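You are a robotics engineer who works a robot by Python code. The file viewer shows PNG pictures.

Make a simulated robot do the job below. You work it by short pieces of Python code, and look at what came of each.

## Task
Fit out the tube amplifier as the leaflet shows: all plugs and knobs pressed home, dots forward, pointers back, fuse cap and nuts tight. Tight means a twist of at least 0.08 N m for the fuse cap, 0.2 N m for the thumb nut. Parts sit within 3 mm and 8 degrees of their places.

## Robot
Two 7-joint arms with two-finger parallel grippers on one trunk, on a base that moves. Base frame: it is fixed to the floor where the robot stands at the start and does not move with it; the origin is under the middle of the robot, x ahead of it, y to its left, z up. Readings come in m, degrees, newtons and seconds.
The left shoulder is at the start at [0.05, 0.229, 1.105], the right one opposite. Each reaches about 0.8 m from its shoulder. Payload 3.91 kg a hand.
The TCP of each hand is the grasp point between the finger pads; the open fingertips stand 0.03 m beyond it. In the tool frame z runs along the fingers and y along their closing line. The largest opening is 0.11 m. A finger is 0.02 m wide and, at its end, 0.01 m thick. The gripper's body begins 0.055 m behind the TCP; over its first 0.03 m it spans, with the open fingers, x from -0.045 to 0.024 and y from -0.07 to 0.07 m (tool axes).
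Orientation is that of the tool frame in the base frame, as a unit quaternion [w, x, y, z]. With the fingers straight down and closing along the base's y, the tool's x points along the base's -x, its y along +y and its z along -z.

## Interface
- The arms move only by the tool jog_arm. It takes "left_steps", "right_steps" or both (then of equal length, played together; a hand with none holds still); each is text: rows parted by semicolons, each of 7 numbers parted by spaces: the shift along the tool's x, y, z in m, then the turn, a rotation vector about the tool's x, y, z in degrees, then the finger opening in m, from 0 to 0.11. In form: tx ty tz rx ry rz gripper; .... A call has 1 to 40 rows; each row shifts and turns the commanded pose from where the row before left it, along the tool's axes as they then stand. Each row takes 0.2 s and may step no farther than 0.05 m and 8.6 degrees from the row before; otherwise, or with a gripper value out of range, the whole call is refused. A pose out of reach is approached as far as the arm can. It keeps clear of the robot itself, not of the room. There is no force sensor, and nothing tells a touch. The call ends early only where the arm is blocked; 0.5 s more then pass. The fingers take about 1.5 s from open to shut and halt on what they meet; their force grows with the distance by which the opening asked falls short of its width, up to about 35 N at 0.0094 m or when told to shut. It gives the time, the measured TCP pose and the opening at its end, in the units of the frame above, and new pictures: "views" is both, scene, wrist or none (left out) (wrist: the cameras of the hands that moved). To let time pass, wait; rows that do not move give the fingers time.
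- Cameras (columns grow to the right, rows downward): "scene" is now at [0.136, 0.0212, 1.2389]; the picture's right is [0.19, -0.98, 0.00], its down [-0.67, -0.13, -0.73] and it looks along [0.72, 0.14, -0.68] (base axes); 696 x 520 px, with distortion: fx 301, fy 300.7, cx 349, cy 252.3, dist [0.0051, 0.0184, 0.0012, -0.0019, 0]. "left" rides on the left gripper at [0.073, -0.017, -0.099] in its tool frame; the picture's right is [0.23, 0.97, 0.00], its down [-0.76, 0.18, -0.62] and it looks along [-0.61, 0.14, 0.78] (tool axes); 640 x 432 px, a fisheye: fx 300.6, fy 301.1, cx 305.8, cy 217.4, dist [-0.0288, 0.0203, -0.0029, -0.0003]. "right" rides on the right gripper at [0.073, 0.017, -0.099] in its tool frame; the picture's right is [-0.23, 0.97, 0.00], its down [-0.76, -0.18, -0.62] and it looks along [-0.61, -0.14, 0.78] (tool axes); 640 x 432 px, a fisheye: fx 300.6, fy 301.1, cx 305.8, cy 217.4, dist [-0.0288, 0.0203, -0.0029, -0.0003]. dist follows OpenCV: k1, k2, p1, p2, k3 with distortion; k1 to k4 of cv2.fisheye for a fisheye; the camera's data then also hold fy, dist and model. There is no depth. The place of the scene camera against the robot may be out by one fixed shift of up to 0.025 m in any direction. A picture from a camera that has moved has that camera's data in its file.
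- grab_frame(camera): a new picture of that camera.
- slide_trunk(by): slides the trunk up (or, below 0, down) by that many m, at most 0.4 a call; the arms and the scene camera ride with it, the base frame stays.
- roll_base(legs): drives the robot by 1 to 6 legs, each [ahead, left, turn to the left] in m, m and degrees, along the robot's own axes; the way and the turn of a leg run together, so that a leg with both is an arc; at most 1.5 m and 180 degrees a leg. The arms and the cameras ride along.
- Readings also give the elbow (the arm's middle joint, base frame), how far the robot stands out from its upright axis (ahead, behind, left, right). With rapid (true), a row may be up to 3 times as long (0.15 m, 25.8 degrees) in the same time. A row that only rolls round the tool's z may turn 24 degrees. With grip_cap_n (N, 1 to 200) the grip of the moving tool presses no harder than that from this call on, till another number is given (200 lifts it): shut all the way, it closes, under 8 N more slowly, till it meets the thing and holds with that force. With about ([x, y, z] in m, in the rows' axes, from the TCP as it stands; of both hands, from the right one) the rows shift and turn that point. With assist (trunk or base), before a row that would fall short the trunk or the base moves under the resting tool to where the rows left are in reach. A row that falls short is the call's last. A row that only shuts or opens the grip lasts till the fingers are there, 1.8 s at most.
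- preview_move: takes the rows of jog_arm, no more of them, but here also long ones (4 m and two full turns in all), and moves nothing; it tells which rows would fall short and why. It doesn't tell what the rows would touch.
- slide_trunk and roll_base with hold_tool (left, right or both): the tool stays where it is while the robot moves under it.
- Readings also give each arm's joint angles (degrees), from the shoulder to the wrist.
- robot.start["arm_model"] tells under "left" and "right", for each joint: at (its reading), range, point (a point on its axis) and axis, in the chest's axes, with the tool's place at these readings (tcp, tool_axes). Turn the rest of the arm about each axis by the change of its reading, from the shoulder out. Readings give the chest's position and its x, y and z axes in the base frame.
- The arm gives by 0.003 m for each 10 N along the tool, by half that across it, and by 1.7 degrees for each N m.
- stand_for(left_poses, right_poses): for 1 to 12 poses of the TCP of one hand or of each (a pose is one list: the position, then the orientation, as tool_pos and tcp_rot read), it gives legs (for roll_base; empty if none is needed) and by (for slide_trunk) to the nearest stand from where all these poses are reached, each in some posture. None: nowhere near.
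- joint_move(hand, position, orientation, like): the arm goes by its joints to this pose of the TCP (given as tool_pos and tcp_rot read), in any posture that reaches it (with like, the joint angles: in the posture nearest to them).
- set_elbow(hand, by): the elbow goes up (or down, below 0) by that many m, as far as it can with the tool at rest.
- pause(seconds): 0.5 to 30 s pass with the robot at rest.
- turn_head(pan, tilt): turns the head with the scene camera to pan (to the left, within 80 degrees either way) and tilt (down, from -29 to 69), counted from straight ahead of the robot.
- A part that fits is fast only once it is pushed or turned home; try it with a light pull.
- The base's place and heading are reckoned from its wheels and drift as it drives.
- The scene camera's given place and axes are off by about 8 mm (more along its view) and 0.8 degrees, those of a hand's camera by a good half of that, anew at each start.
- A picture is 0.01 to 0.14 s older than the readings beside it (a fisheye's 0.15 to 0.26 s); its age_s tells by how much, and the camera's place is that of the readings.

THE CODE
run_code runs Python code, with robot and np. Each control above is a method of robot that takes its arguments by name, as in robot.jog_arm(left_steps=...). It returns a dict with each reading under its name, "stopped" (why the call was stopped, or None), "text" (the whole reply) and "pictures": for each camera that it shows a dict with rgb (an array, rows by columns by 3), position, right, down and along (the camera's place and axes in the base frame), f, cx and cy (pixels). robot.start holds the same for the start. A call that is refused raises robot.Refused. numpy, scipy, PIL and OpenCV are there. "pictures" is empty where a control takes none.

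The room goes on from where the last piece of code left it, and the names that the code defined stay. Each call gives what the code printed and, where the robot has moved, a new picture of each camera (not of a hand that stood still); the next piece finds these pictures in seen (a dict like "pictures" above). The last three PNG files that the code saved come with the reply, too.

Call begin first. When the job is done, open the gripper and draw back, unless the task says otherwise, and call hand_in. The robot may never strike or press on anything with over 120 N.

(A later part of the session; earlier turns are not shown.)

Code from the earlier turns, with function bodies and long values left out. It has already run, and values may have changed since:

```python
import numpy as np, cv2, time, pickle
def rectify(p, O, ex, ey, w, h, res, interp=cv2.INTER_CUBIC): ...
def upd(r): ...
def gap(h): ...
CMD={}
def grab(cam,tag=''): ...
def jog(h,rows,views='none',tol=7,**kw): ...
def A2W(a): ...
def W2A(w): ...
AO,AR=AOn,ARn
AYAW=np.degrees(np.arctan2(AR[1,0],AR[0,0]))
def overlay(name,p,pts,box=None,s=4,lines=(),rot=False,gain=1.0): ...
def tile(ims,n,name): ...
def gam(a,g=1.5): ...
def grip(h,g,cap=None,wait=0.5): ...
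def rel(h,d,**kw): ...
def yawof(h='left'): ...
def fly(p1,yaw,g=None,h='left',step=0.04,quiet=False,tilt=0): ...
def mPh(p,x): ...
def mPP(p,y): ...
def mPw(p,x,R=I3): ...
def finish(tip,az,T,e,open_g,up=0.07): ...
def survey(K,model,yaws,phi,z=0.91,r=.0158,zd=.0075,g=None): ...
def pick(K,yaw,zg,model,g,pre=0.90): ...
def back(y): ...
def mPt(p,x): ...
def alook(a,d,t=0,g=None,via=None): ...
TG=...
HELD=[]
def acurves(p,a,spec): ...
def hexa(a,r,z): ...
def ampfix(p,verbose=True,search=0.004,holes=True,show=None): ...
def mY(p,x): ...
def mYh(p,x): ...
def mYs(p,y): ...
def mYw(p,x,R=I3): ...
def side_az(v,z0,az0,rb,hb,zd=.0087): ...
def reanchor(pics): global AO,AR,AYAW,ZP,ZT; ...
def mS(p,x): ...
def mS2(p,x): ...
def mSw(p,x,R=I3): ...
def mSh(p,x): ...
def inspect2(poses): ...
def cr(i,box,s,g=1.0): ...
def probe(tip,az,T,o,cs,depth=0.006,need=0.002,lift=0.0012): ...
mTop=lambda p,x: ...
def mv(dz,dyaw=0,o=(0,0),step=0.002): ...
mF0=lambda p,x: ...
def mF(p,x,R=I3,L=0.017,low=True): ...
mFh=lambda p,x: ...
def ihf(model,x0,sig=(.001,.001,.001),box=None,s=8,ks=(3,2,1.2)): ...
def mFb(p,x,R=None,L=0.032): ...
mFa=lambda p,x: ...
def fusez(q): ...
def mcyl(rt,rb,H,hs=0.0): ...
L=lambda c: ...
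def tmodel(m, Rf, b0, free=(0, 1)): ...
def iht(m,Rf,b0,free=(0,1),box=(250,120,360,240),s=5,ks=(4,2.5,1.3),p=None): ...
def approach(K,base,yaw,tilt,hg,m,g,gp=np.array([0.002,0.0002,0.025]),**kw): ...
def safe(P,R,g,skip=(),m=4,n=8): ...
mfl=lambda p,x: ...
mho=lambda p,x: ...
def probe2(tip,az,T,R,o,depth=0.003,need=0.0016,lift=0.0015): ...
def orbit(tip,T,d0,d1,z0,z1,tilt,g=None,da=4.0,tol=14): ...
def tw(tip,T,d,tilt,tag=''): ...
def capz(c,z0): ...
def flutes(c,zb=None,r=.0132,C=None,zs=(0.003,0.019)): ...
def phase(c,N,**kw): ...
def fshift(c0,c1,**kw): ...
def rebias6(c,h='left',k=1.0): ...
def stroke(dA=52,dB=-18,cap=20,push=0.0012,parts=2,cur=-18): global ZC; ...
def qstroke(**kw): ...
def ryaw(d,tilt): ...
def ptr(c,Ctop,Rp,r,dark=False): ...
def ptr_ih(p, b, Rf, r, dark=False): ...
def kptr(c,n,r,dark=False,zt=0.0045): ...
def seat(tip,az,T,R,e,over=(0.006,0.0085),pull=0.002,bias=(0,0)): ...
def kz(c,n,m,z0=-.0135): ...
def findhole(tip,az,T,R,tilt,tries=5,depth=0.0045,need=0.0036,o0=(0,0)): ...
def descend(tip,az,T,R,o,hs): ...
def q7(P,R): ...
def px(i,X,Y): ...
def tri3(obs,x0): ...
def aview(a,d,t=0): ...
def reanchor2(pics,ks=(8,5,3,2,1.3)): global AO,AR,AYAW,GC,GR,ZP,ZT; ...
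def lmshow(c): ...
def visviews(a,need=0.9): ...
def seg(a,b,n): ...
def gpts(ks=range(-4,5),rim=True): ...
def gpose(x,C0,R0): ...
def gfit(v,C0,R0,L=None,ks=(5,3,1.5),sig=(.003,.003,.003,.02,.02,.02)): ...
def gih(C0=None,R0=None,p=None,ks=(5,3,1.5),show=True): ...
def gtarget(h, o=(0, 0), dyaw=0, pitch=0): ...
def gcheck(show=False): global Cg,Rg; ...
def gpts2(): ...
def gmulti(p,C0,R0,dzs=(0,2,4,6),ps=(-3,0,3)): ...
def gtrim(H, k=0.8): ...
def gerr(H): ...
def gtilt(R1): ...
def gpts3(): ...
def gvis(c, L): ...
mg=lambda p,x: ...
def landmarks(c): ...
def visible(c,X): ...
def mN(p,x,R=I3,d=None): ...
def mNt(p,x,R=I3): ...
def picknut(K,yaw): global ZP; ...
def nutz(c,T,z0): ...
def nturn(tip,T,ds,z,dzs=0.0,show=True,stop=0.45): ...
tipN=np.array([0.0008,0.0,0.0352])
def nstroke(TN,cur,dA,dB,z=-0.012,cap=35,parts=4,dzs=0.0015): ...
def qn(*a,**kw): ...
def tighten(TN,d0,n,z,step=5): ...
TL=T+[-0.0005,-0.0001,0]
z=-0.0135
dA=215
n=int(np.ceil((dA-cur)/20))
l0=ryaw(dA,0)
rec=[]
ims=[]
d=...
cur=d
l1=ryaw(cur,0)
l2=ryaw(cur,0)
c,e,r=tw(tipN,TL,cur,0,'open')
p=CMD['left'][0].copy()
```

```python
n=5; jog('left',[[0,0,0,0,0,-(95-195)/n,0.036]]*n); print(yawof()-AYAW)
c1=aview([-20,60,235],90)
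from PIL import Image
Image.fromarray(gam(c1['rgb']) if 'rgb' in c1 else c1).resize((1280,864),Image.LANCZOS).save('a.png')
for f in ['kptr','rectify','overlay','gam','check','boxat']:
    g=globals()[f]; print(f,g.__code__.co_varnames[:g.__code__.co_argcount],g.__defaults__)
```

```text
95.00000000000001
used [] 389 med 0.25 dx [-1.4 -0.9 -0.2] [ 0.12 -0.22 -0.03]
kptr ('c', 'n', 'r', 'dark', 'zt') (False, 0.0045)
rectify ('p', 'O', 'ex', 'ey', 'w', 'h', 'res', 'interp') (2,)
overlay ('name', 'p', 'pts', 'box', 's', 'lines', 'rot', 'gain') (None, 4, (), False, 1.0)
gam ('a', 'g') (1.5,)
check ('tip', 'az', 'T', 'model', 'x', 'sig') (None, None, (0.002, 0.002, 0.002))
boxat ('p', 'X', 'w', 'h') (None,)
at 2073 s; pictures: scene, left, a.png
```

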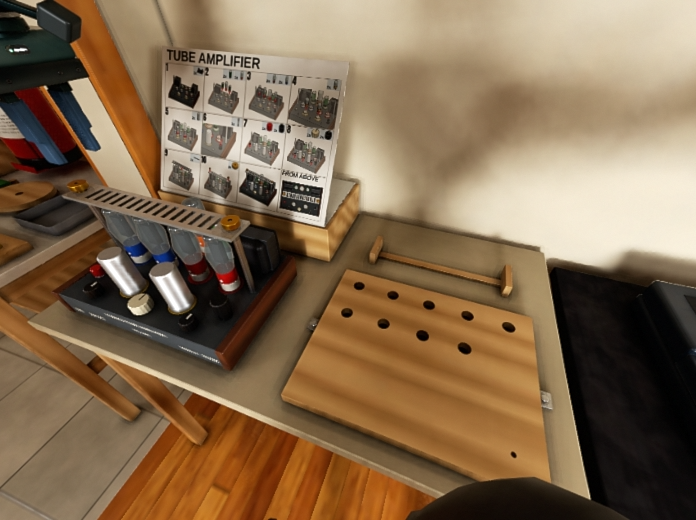

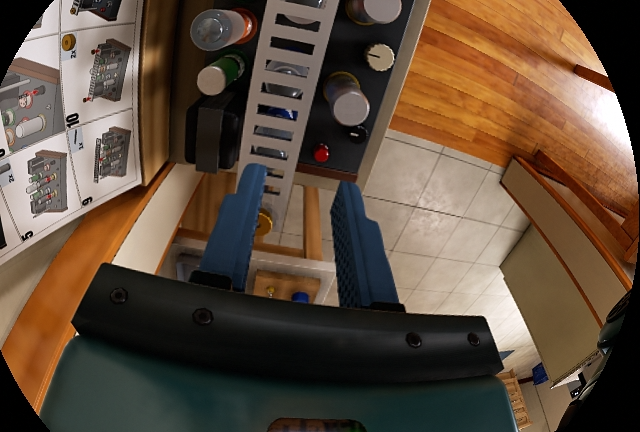

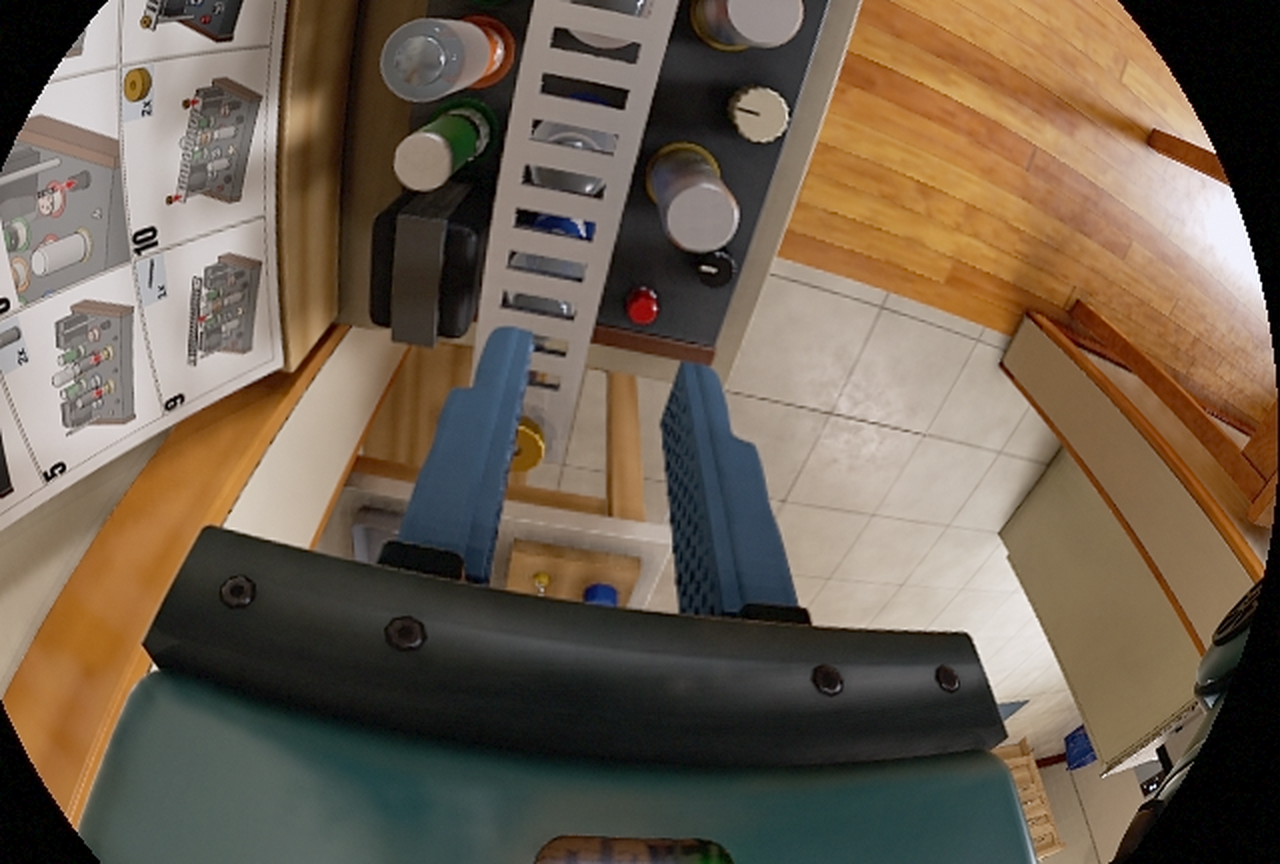

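```python
c2=aview([-40,-50,235],90)
Image.fromarray(gam(c2['rgb'])).crop((100,0,540,260)).resize((1320,780),Image.LANCZOS).save('a.png')
for cc in (c1,c2):
    for nme,rr,dk in (('shL',.011,False),('shM',.0155,True),('shR',.011,False)):
        try: print(nme,kptr(cc,nme,rr,dk))
        except Exception as e: print(nme,'err',e)
c3=aview([-90,0,235],30)
Image.fromarray(gam(c3['rgb'])).crop((80,0,560,280)).resize((1440,840),Image.LANCZOS).save('b.png')
```

```text
used [] 405 med 0.23 dx [-1.4 -1.4 -0.4] [ 0.12 -0.06  0.04]
shL (-4.5, -0.1)
shM (-0.2, 2.1)
shR (0.0, 0.0)
shL (6.4, 13.1)
shM (-1.4, 1.7)
shR (-5.3, -2.0)
used [] 528 med 0.21 dx [-1.2 -0.6 -0.4] [-0.03 -0.2   0.16]
at 2078 s; pictures: scene, left, a.png, b.png
```

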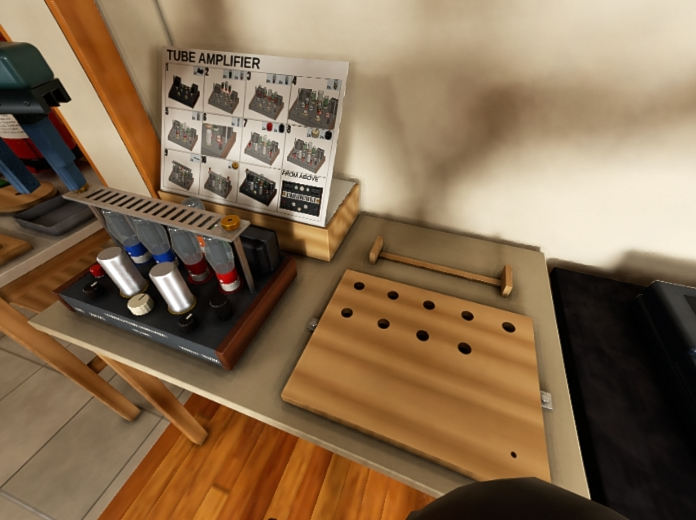

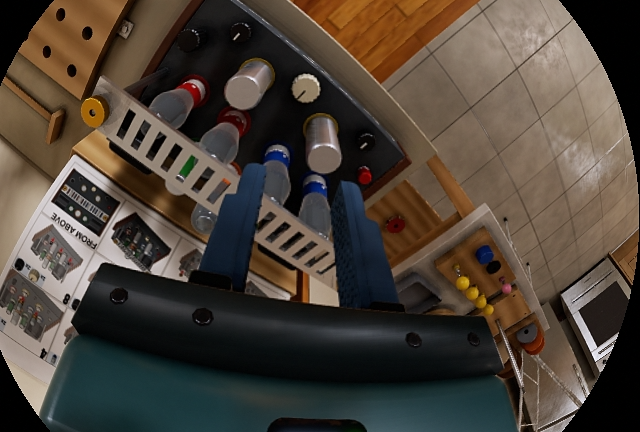

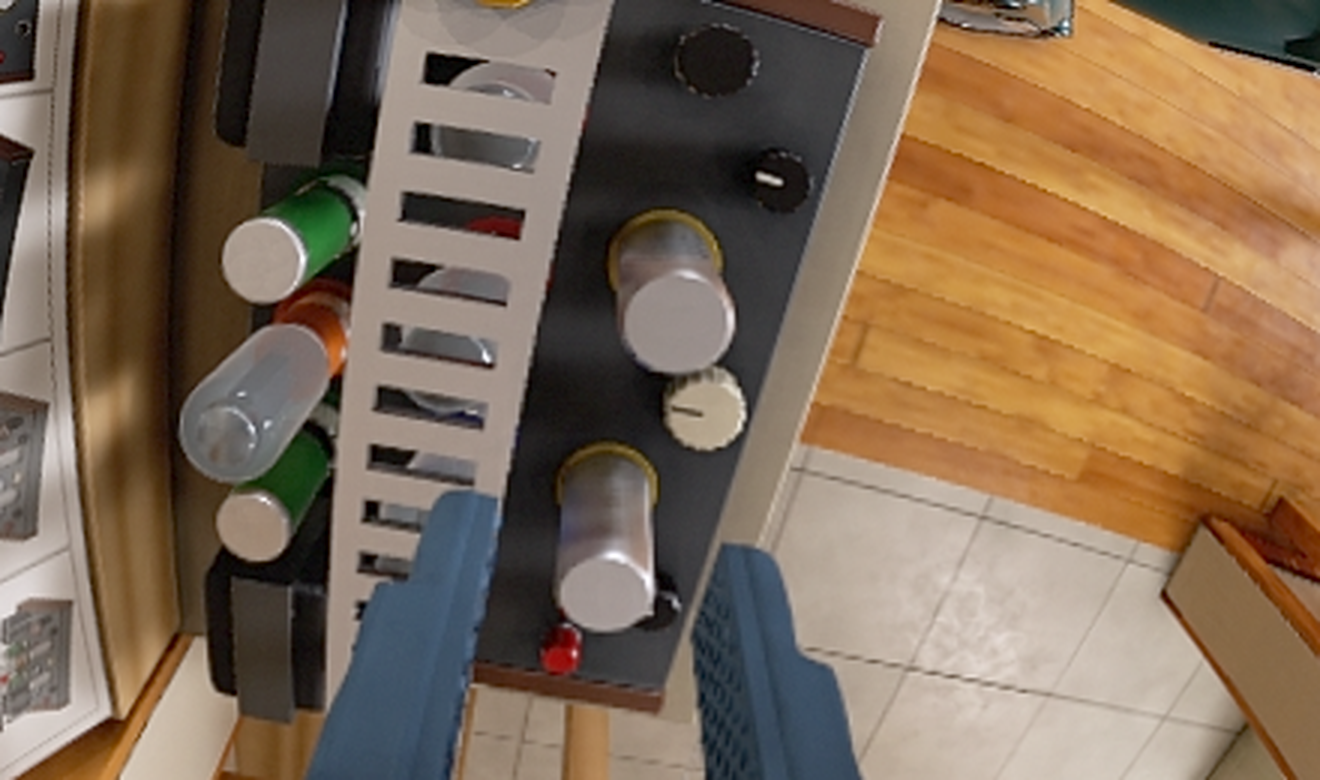

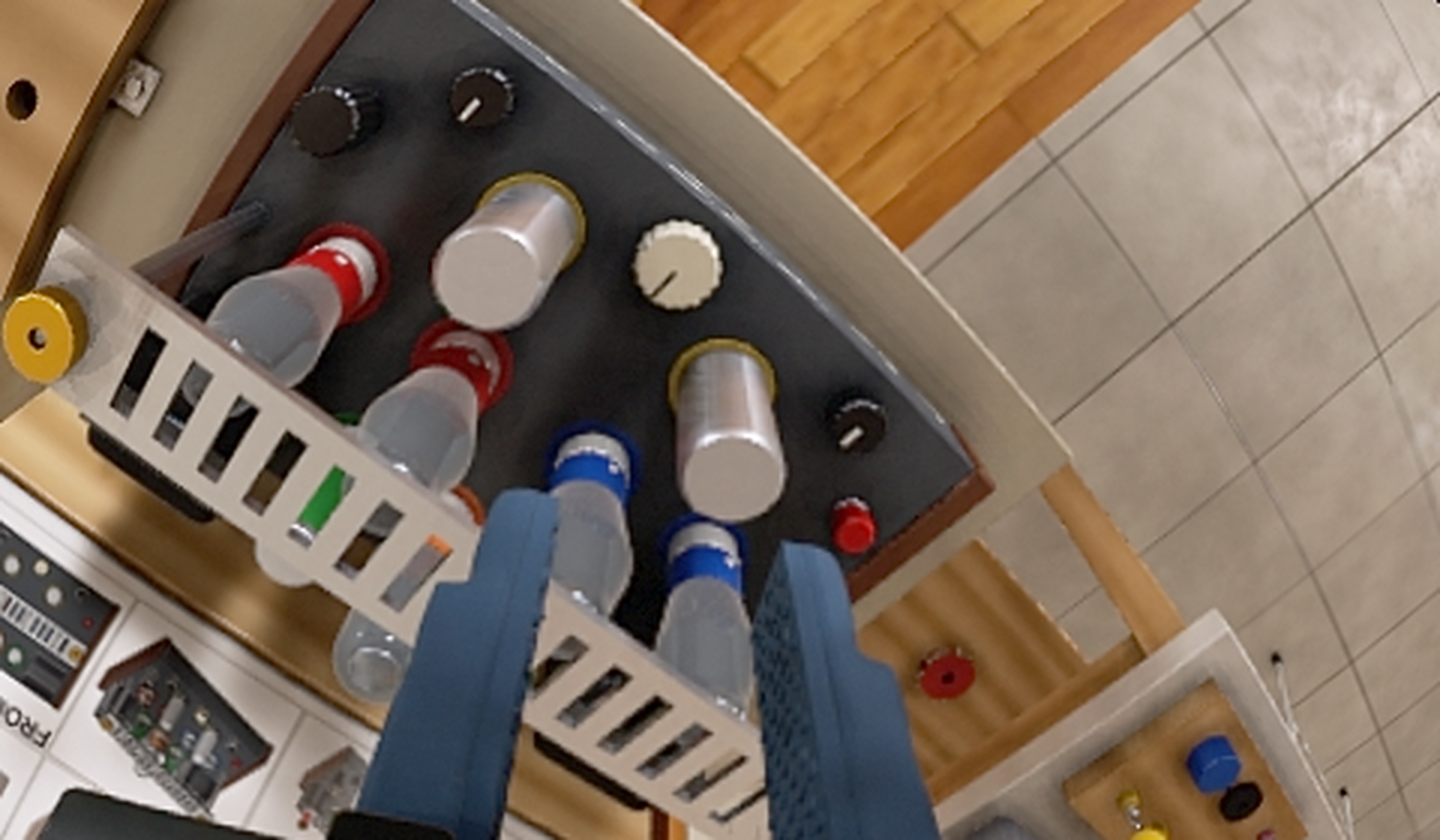

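```python
for nme,rr,dk in (('shL',.011,False),('shM',.0155,True),('shR',.011,False)):
    print(nme,kptr(c3,nme,rr,dk))
# rectified top view at knob-top level
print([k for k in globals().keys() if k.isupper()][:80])
c4=aview([-130,0,225],20)
Image.fromarray(gam(c4['rgb'])[::-1,::-1]).crop((80,130,560,432)).resize((1440,906),Image.LANCZOS).save('b.png')
for nme,rr,dk in (('shL',.011,False),('shM',.0155,True),('shR',.011,False)):
    print(nme,kptr(c4,nme,rr,dk))
```

```text
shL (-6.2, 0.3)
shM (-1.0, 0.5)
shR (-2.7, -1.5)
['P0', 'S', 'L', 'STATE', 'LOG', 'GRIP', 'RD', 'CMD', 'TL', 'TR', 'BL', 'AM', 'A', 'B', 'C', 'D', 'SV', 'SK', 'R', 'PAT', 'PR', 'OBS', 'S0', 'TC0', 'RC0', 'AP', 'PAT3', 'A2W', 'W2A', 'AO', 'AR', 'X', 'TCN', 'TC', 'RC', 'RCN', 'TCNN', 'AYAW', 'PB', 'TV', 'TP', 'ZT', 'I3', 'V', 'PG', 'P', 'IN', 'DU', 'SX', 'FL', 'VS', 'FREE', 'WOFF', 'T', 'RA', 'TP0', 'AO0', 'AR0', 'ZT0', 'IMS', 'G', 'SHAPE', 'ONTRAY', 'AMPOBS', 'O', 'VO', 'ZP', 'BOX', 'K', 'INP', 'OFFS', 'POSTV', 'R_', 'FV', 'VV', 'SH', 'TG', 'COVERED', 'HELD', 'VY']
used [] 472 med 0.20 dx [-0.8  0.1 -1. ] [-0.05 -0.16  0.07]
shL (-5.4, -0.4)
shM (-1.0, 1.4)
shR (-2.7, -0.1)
at 2079 s; pictures: scene, left, b.png
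```

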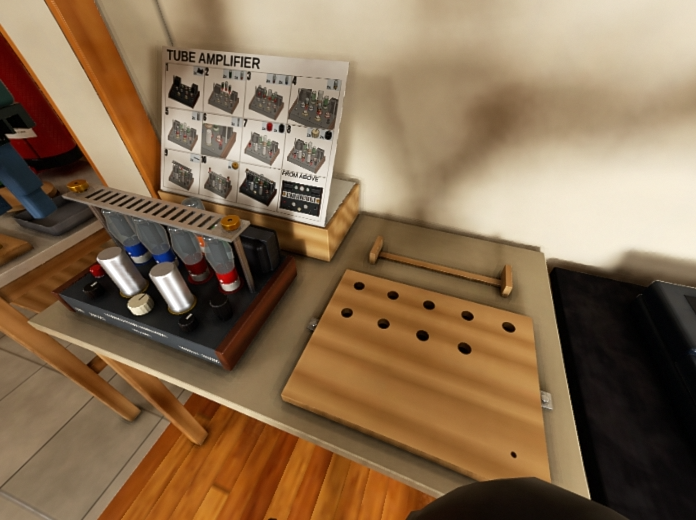

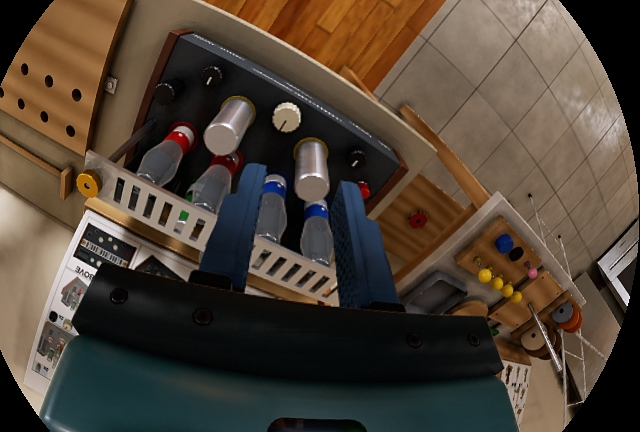

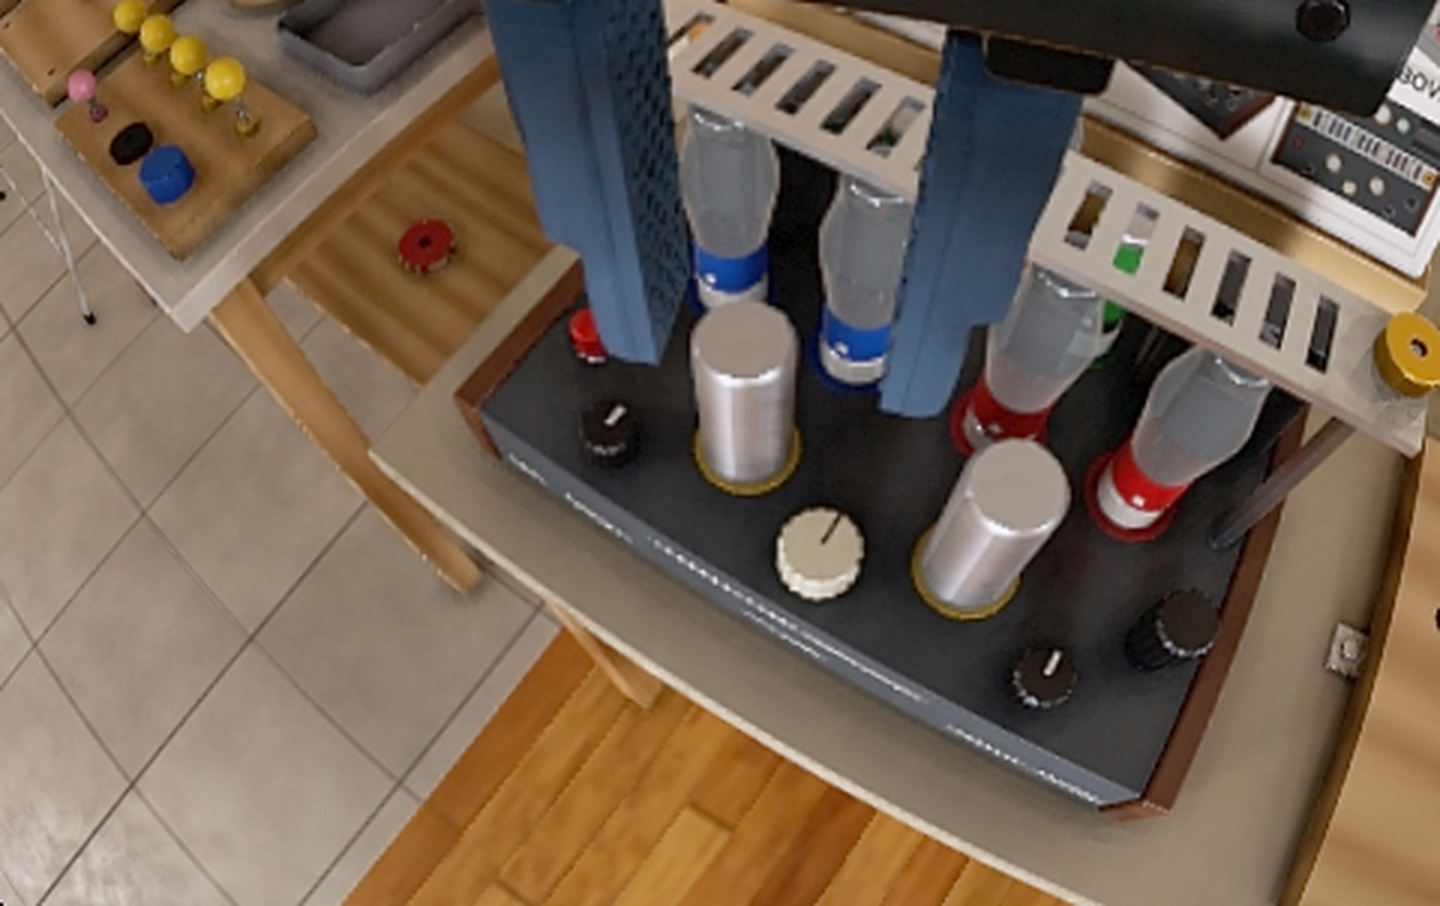

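```python
fly([0.52,0.25,1.07],20,g=0.11)
print(gap('left'), gap('right'))
s=grab('scene'); Image.fromarray(gam(s['rgb'])).crop((30,30,380,390)).resize((1050,1080),Image.LANCZOS).save('a.png')
```

```text
at [0.519  0.2506 1.0694] yaw 20.0 q [102.0, 62.3, -69.6, 129.9, -64.6, 109.4, -86.6]
0.11 0.1098
at 2080 s; pictures: scene, left, a.png
```

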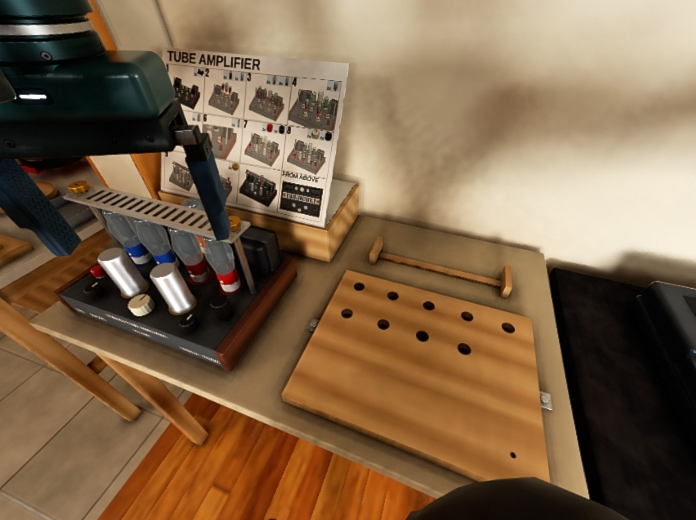

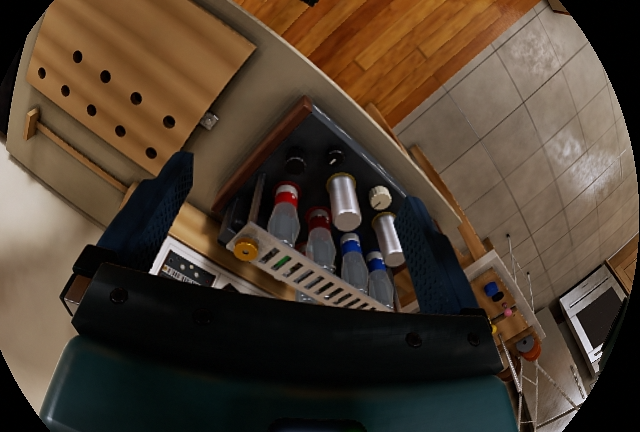

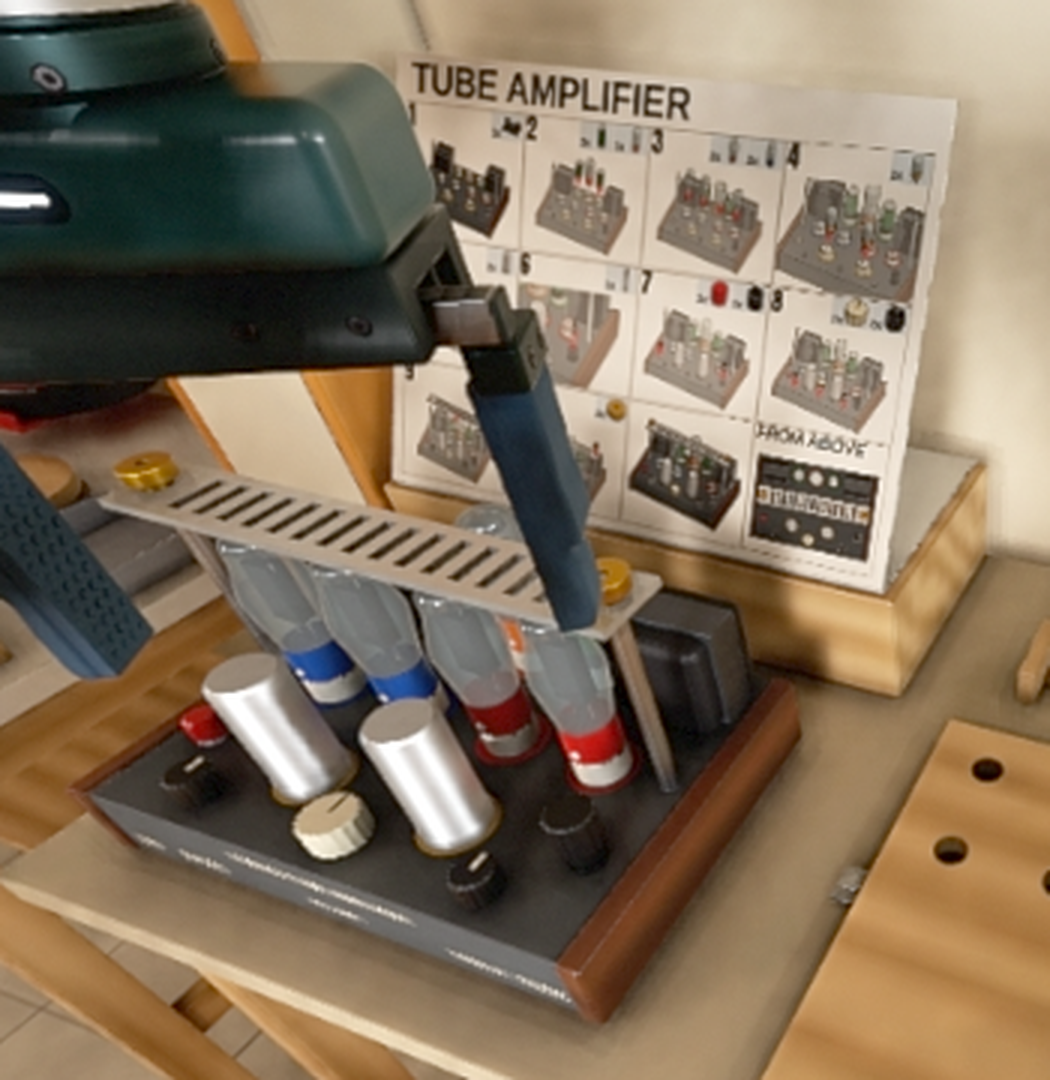

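```python
ims=[]
for nme in ('shL','shM','shR'):
    O_=A2W(TG[nme]+[0,0,0.0045])
    ex=-AR[:,1]; ey=-AR[:,0]
    im=rectify(c3,O_-0.02*ex-0.02*ey,ex,ey,0.04,0.04,0.0001)
    im=np.ascontiguousarray(gam(np.array(im)))
    ims.append(im)
print([i.shape for i in ims])
Image.fromarray(np.hstack(ims)).save('b.png')
fly([0.46,0.42,1.08],20,g=0.11)
upd(robot.pause(seconds=2))
s=grab('scene'); Image.fromarray(gam(s['rgb'])).crop((30,30,380,390)).resize((1050,1080),Image.LANCZOS).save('a.png')
```

```text
[(400, 400, 3), (400, 400, 3), (400, 400, 3)]
NOTE ['left hand out of reach, approached as far as the arm can: row 4 (row 4: joint 6 at its end (1 is at the shoulder); short by 0.019 m and 0.0 degrees)']
time: 2082.3
left_tool_pos: [0.4774, 0.3694, 1.0797]
left_tcp_rot: [0.0, -0.173, 0.985, 0.001]
left_finger_gap: 0.11
left_joint angles: [105.5, 88.6, -70.0, 131.2, -64.5, 115.7, -111.1]
left_elbow: [0.2899, 0.5565, 1.1313]
left hand out of reach, approached as far as the arm can: row 4 (row 4: joint 6 at its end (1 is at the shoulder); short by 0.019 m and 0.0 degrees)
right_tool_pos: [0.5367, -0.3636, 1.0407]
right_tcp_rot: [0.088, 0.004, 0.996, 0.001]
right_finger_gap: 0.1098
right_joint angles: [169.7, 92.7, -144.3, 127.1, -82.5, 103.7, -143.3]
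right_elbow: [0.2738, -0.5205, 1.11]
left joints allow a turn about the tool's z of: [60.0, -280.0]
trunk travel left (down, up): [-0.325, 0.178]
robot x, y, heading: [0.2123, 0.019, 0.1]
stands out: [0.361, 0.295, 0.601, 0.602]
chest position: [0.2139, 0.0203, 1.1181]
chest axes: [[1.0, -0.0075, -0.0001], [0.0075, 1.0, 0.0], [0.0001, 0.0, 1.0]
cmd [0.46 0.42 1.08] err (array([ 17.4, -50.6,  -0.3]), array([ 0.1128,  0.0199, -0.077 ]))
Traceback (most recent call last):
  File "code232", line 10, in <module>
    fly([0.46,0.42,1.08],20,g=0.11)
    ~~~^^^^^^^^^^^^^^^^^^^^^^^^^^^^
Short
at 2082 s; pictures: scene, left, b.png
```

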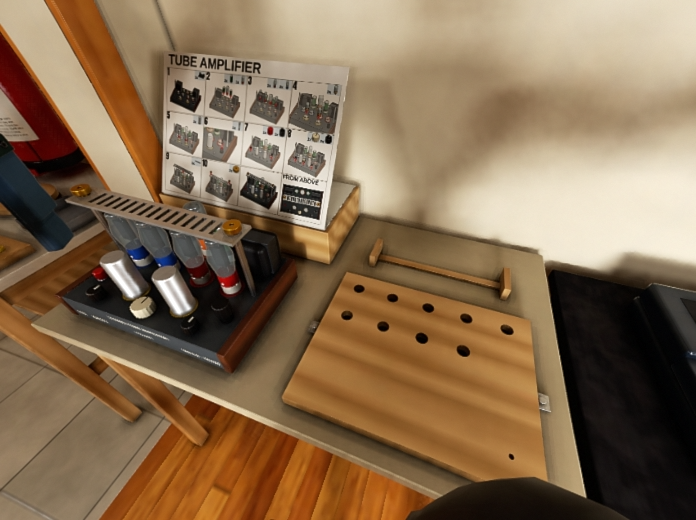

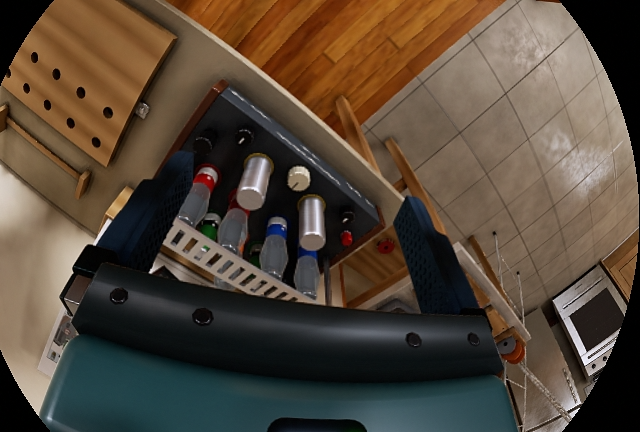

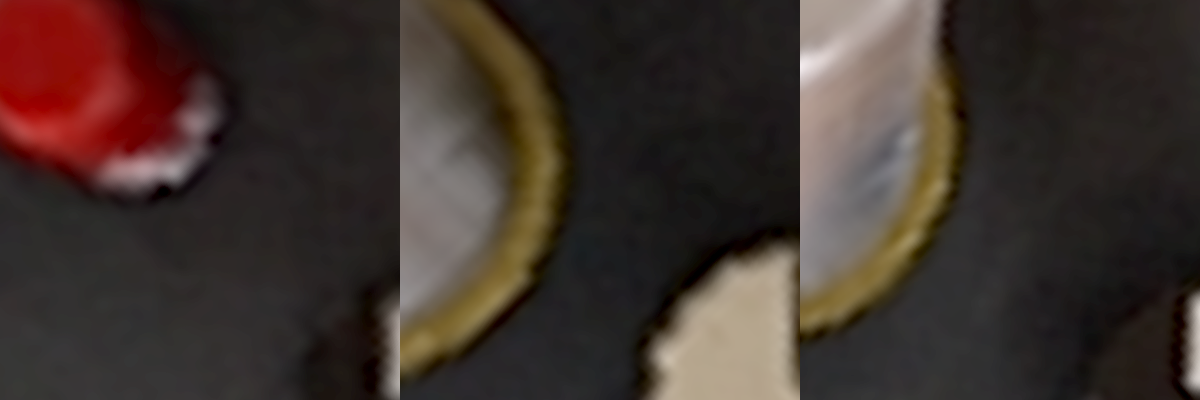

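```python
rows=[]
for cc in (c3,c4):
    ims=[]
    for nme in ('shL','shM','shR'):
        O_=A2W(TG[nme]+[0,0,0.0045])
        im=np.ascontiguousarray(gam(np.array(rectify(cc,O_,-AR[:,1],-AR[:,0],0.04,0.04,0.0001))))
        im[::6,200]=(0,255,0)
        ims.append(im)
    rows.append(np.hstack(ims))
Image.fromarray(np.vstack(rows)).save('b.png')
upd(robot.pause(seconds=2))
s=grab('scene'); Image.fromarray(gam(s['rgb'])).crop((30,30,380,390)).resize((1050,1080),Image.LANCZOS).save('a.png')
```

```text
at 2084 s; pictures: scene, b.png, a.png
```

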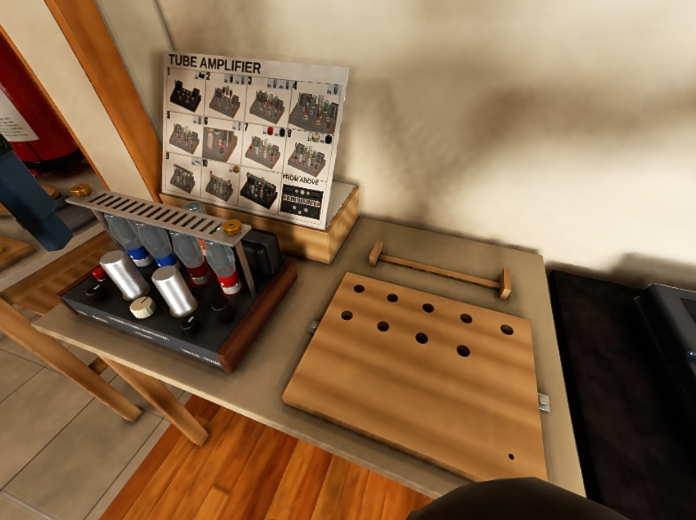

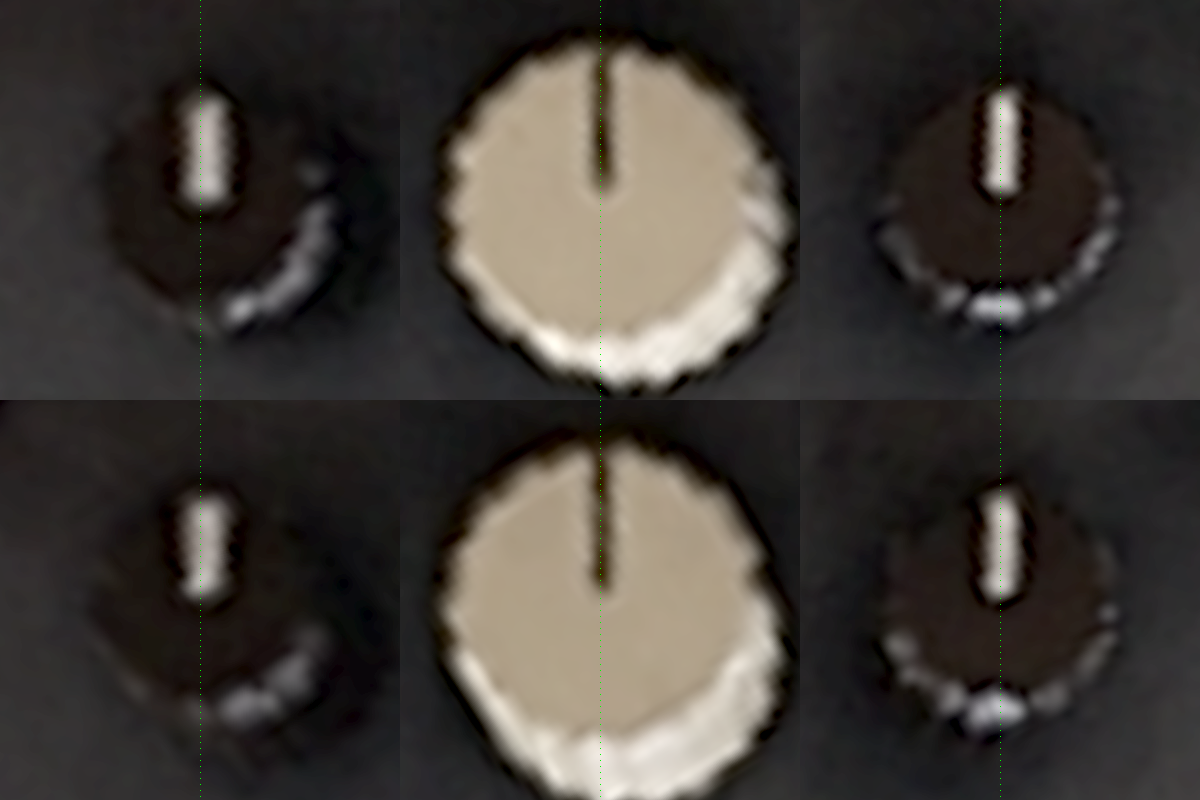

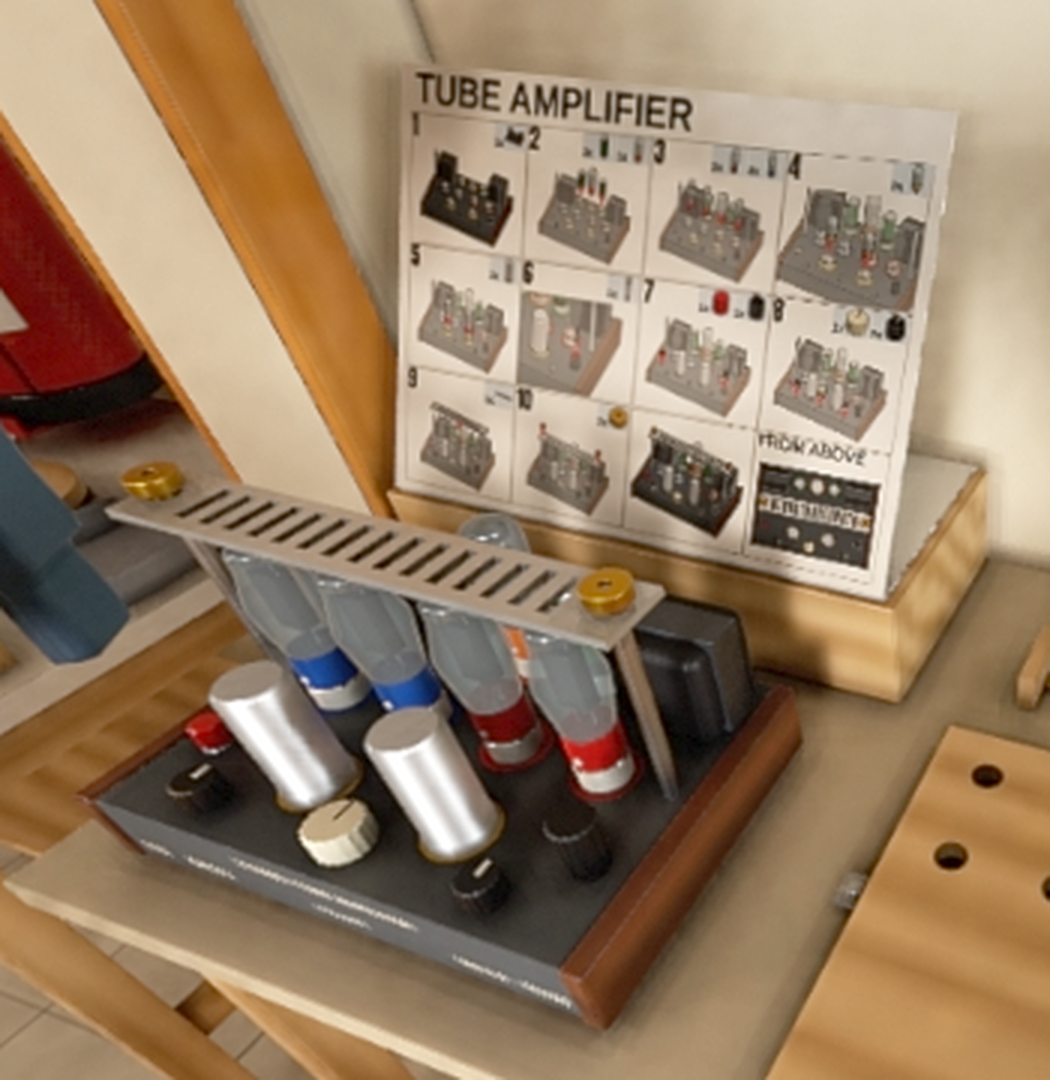

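Request:
hand_in()

```text
Handed in.
```

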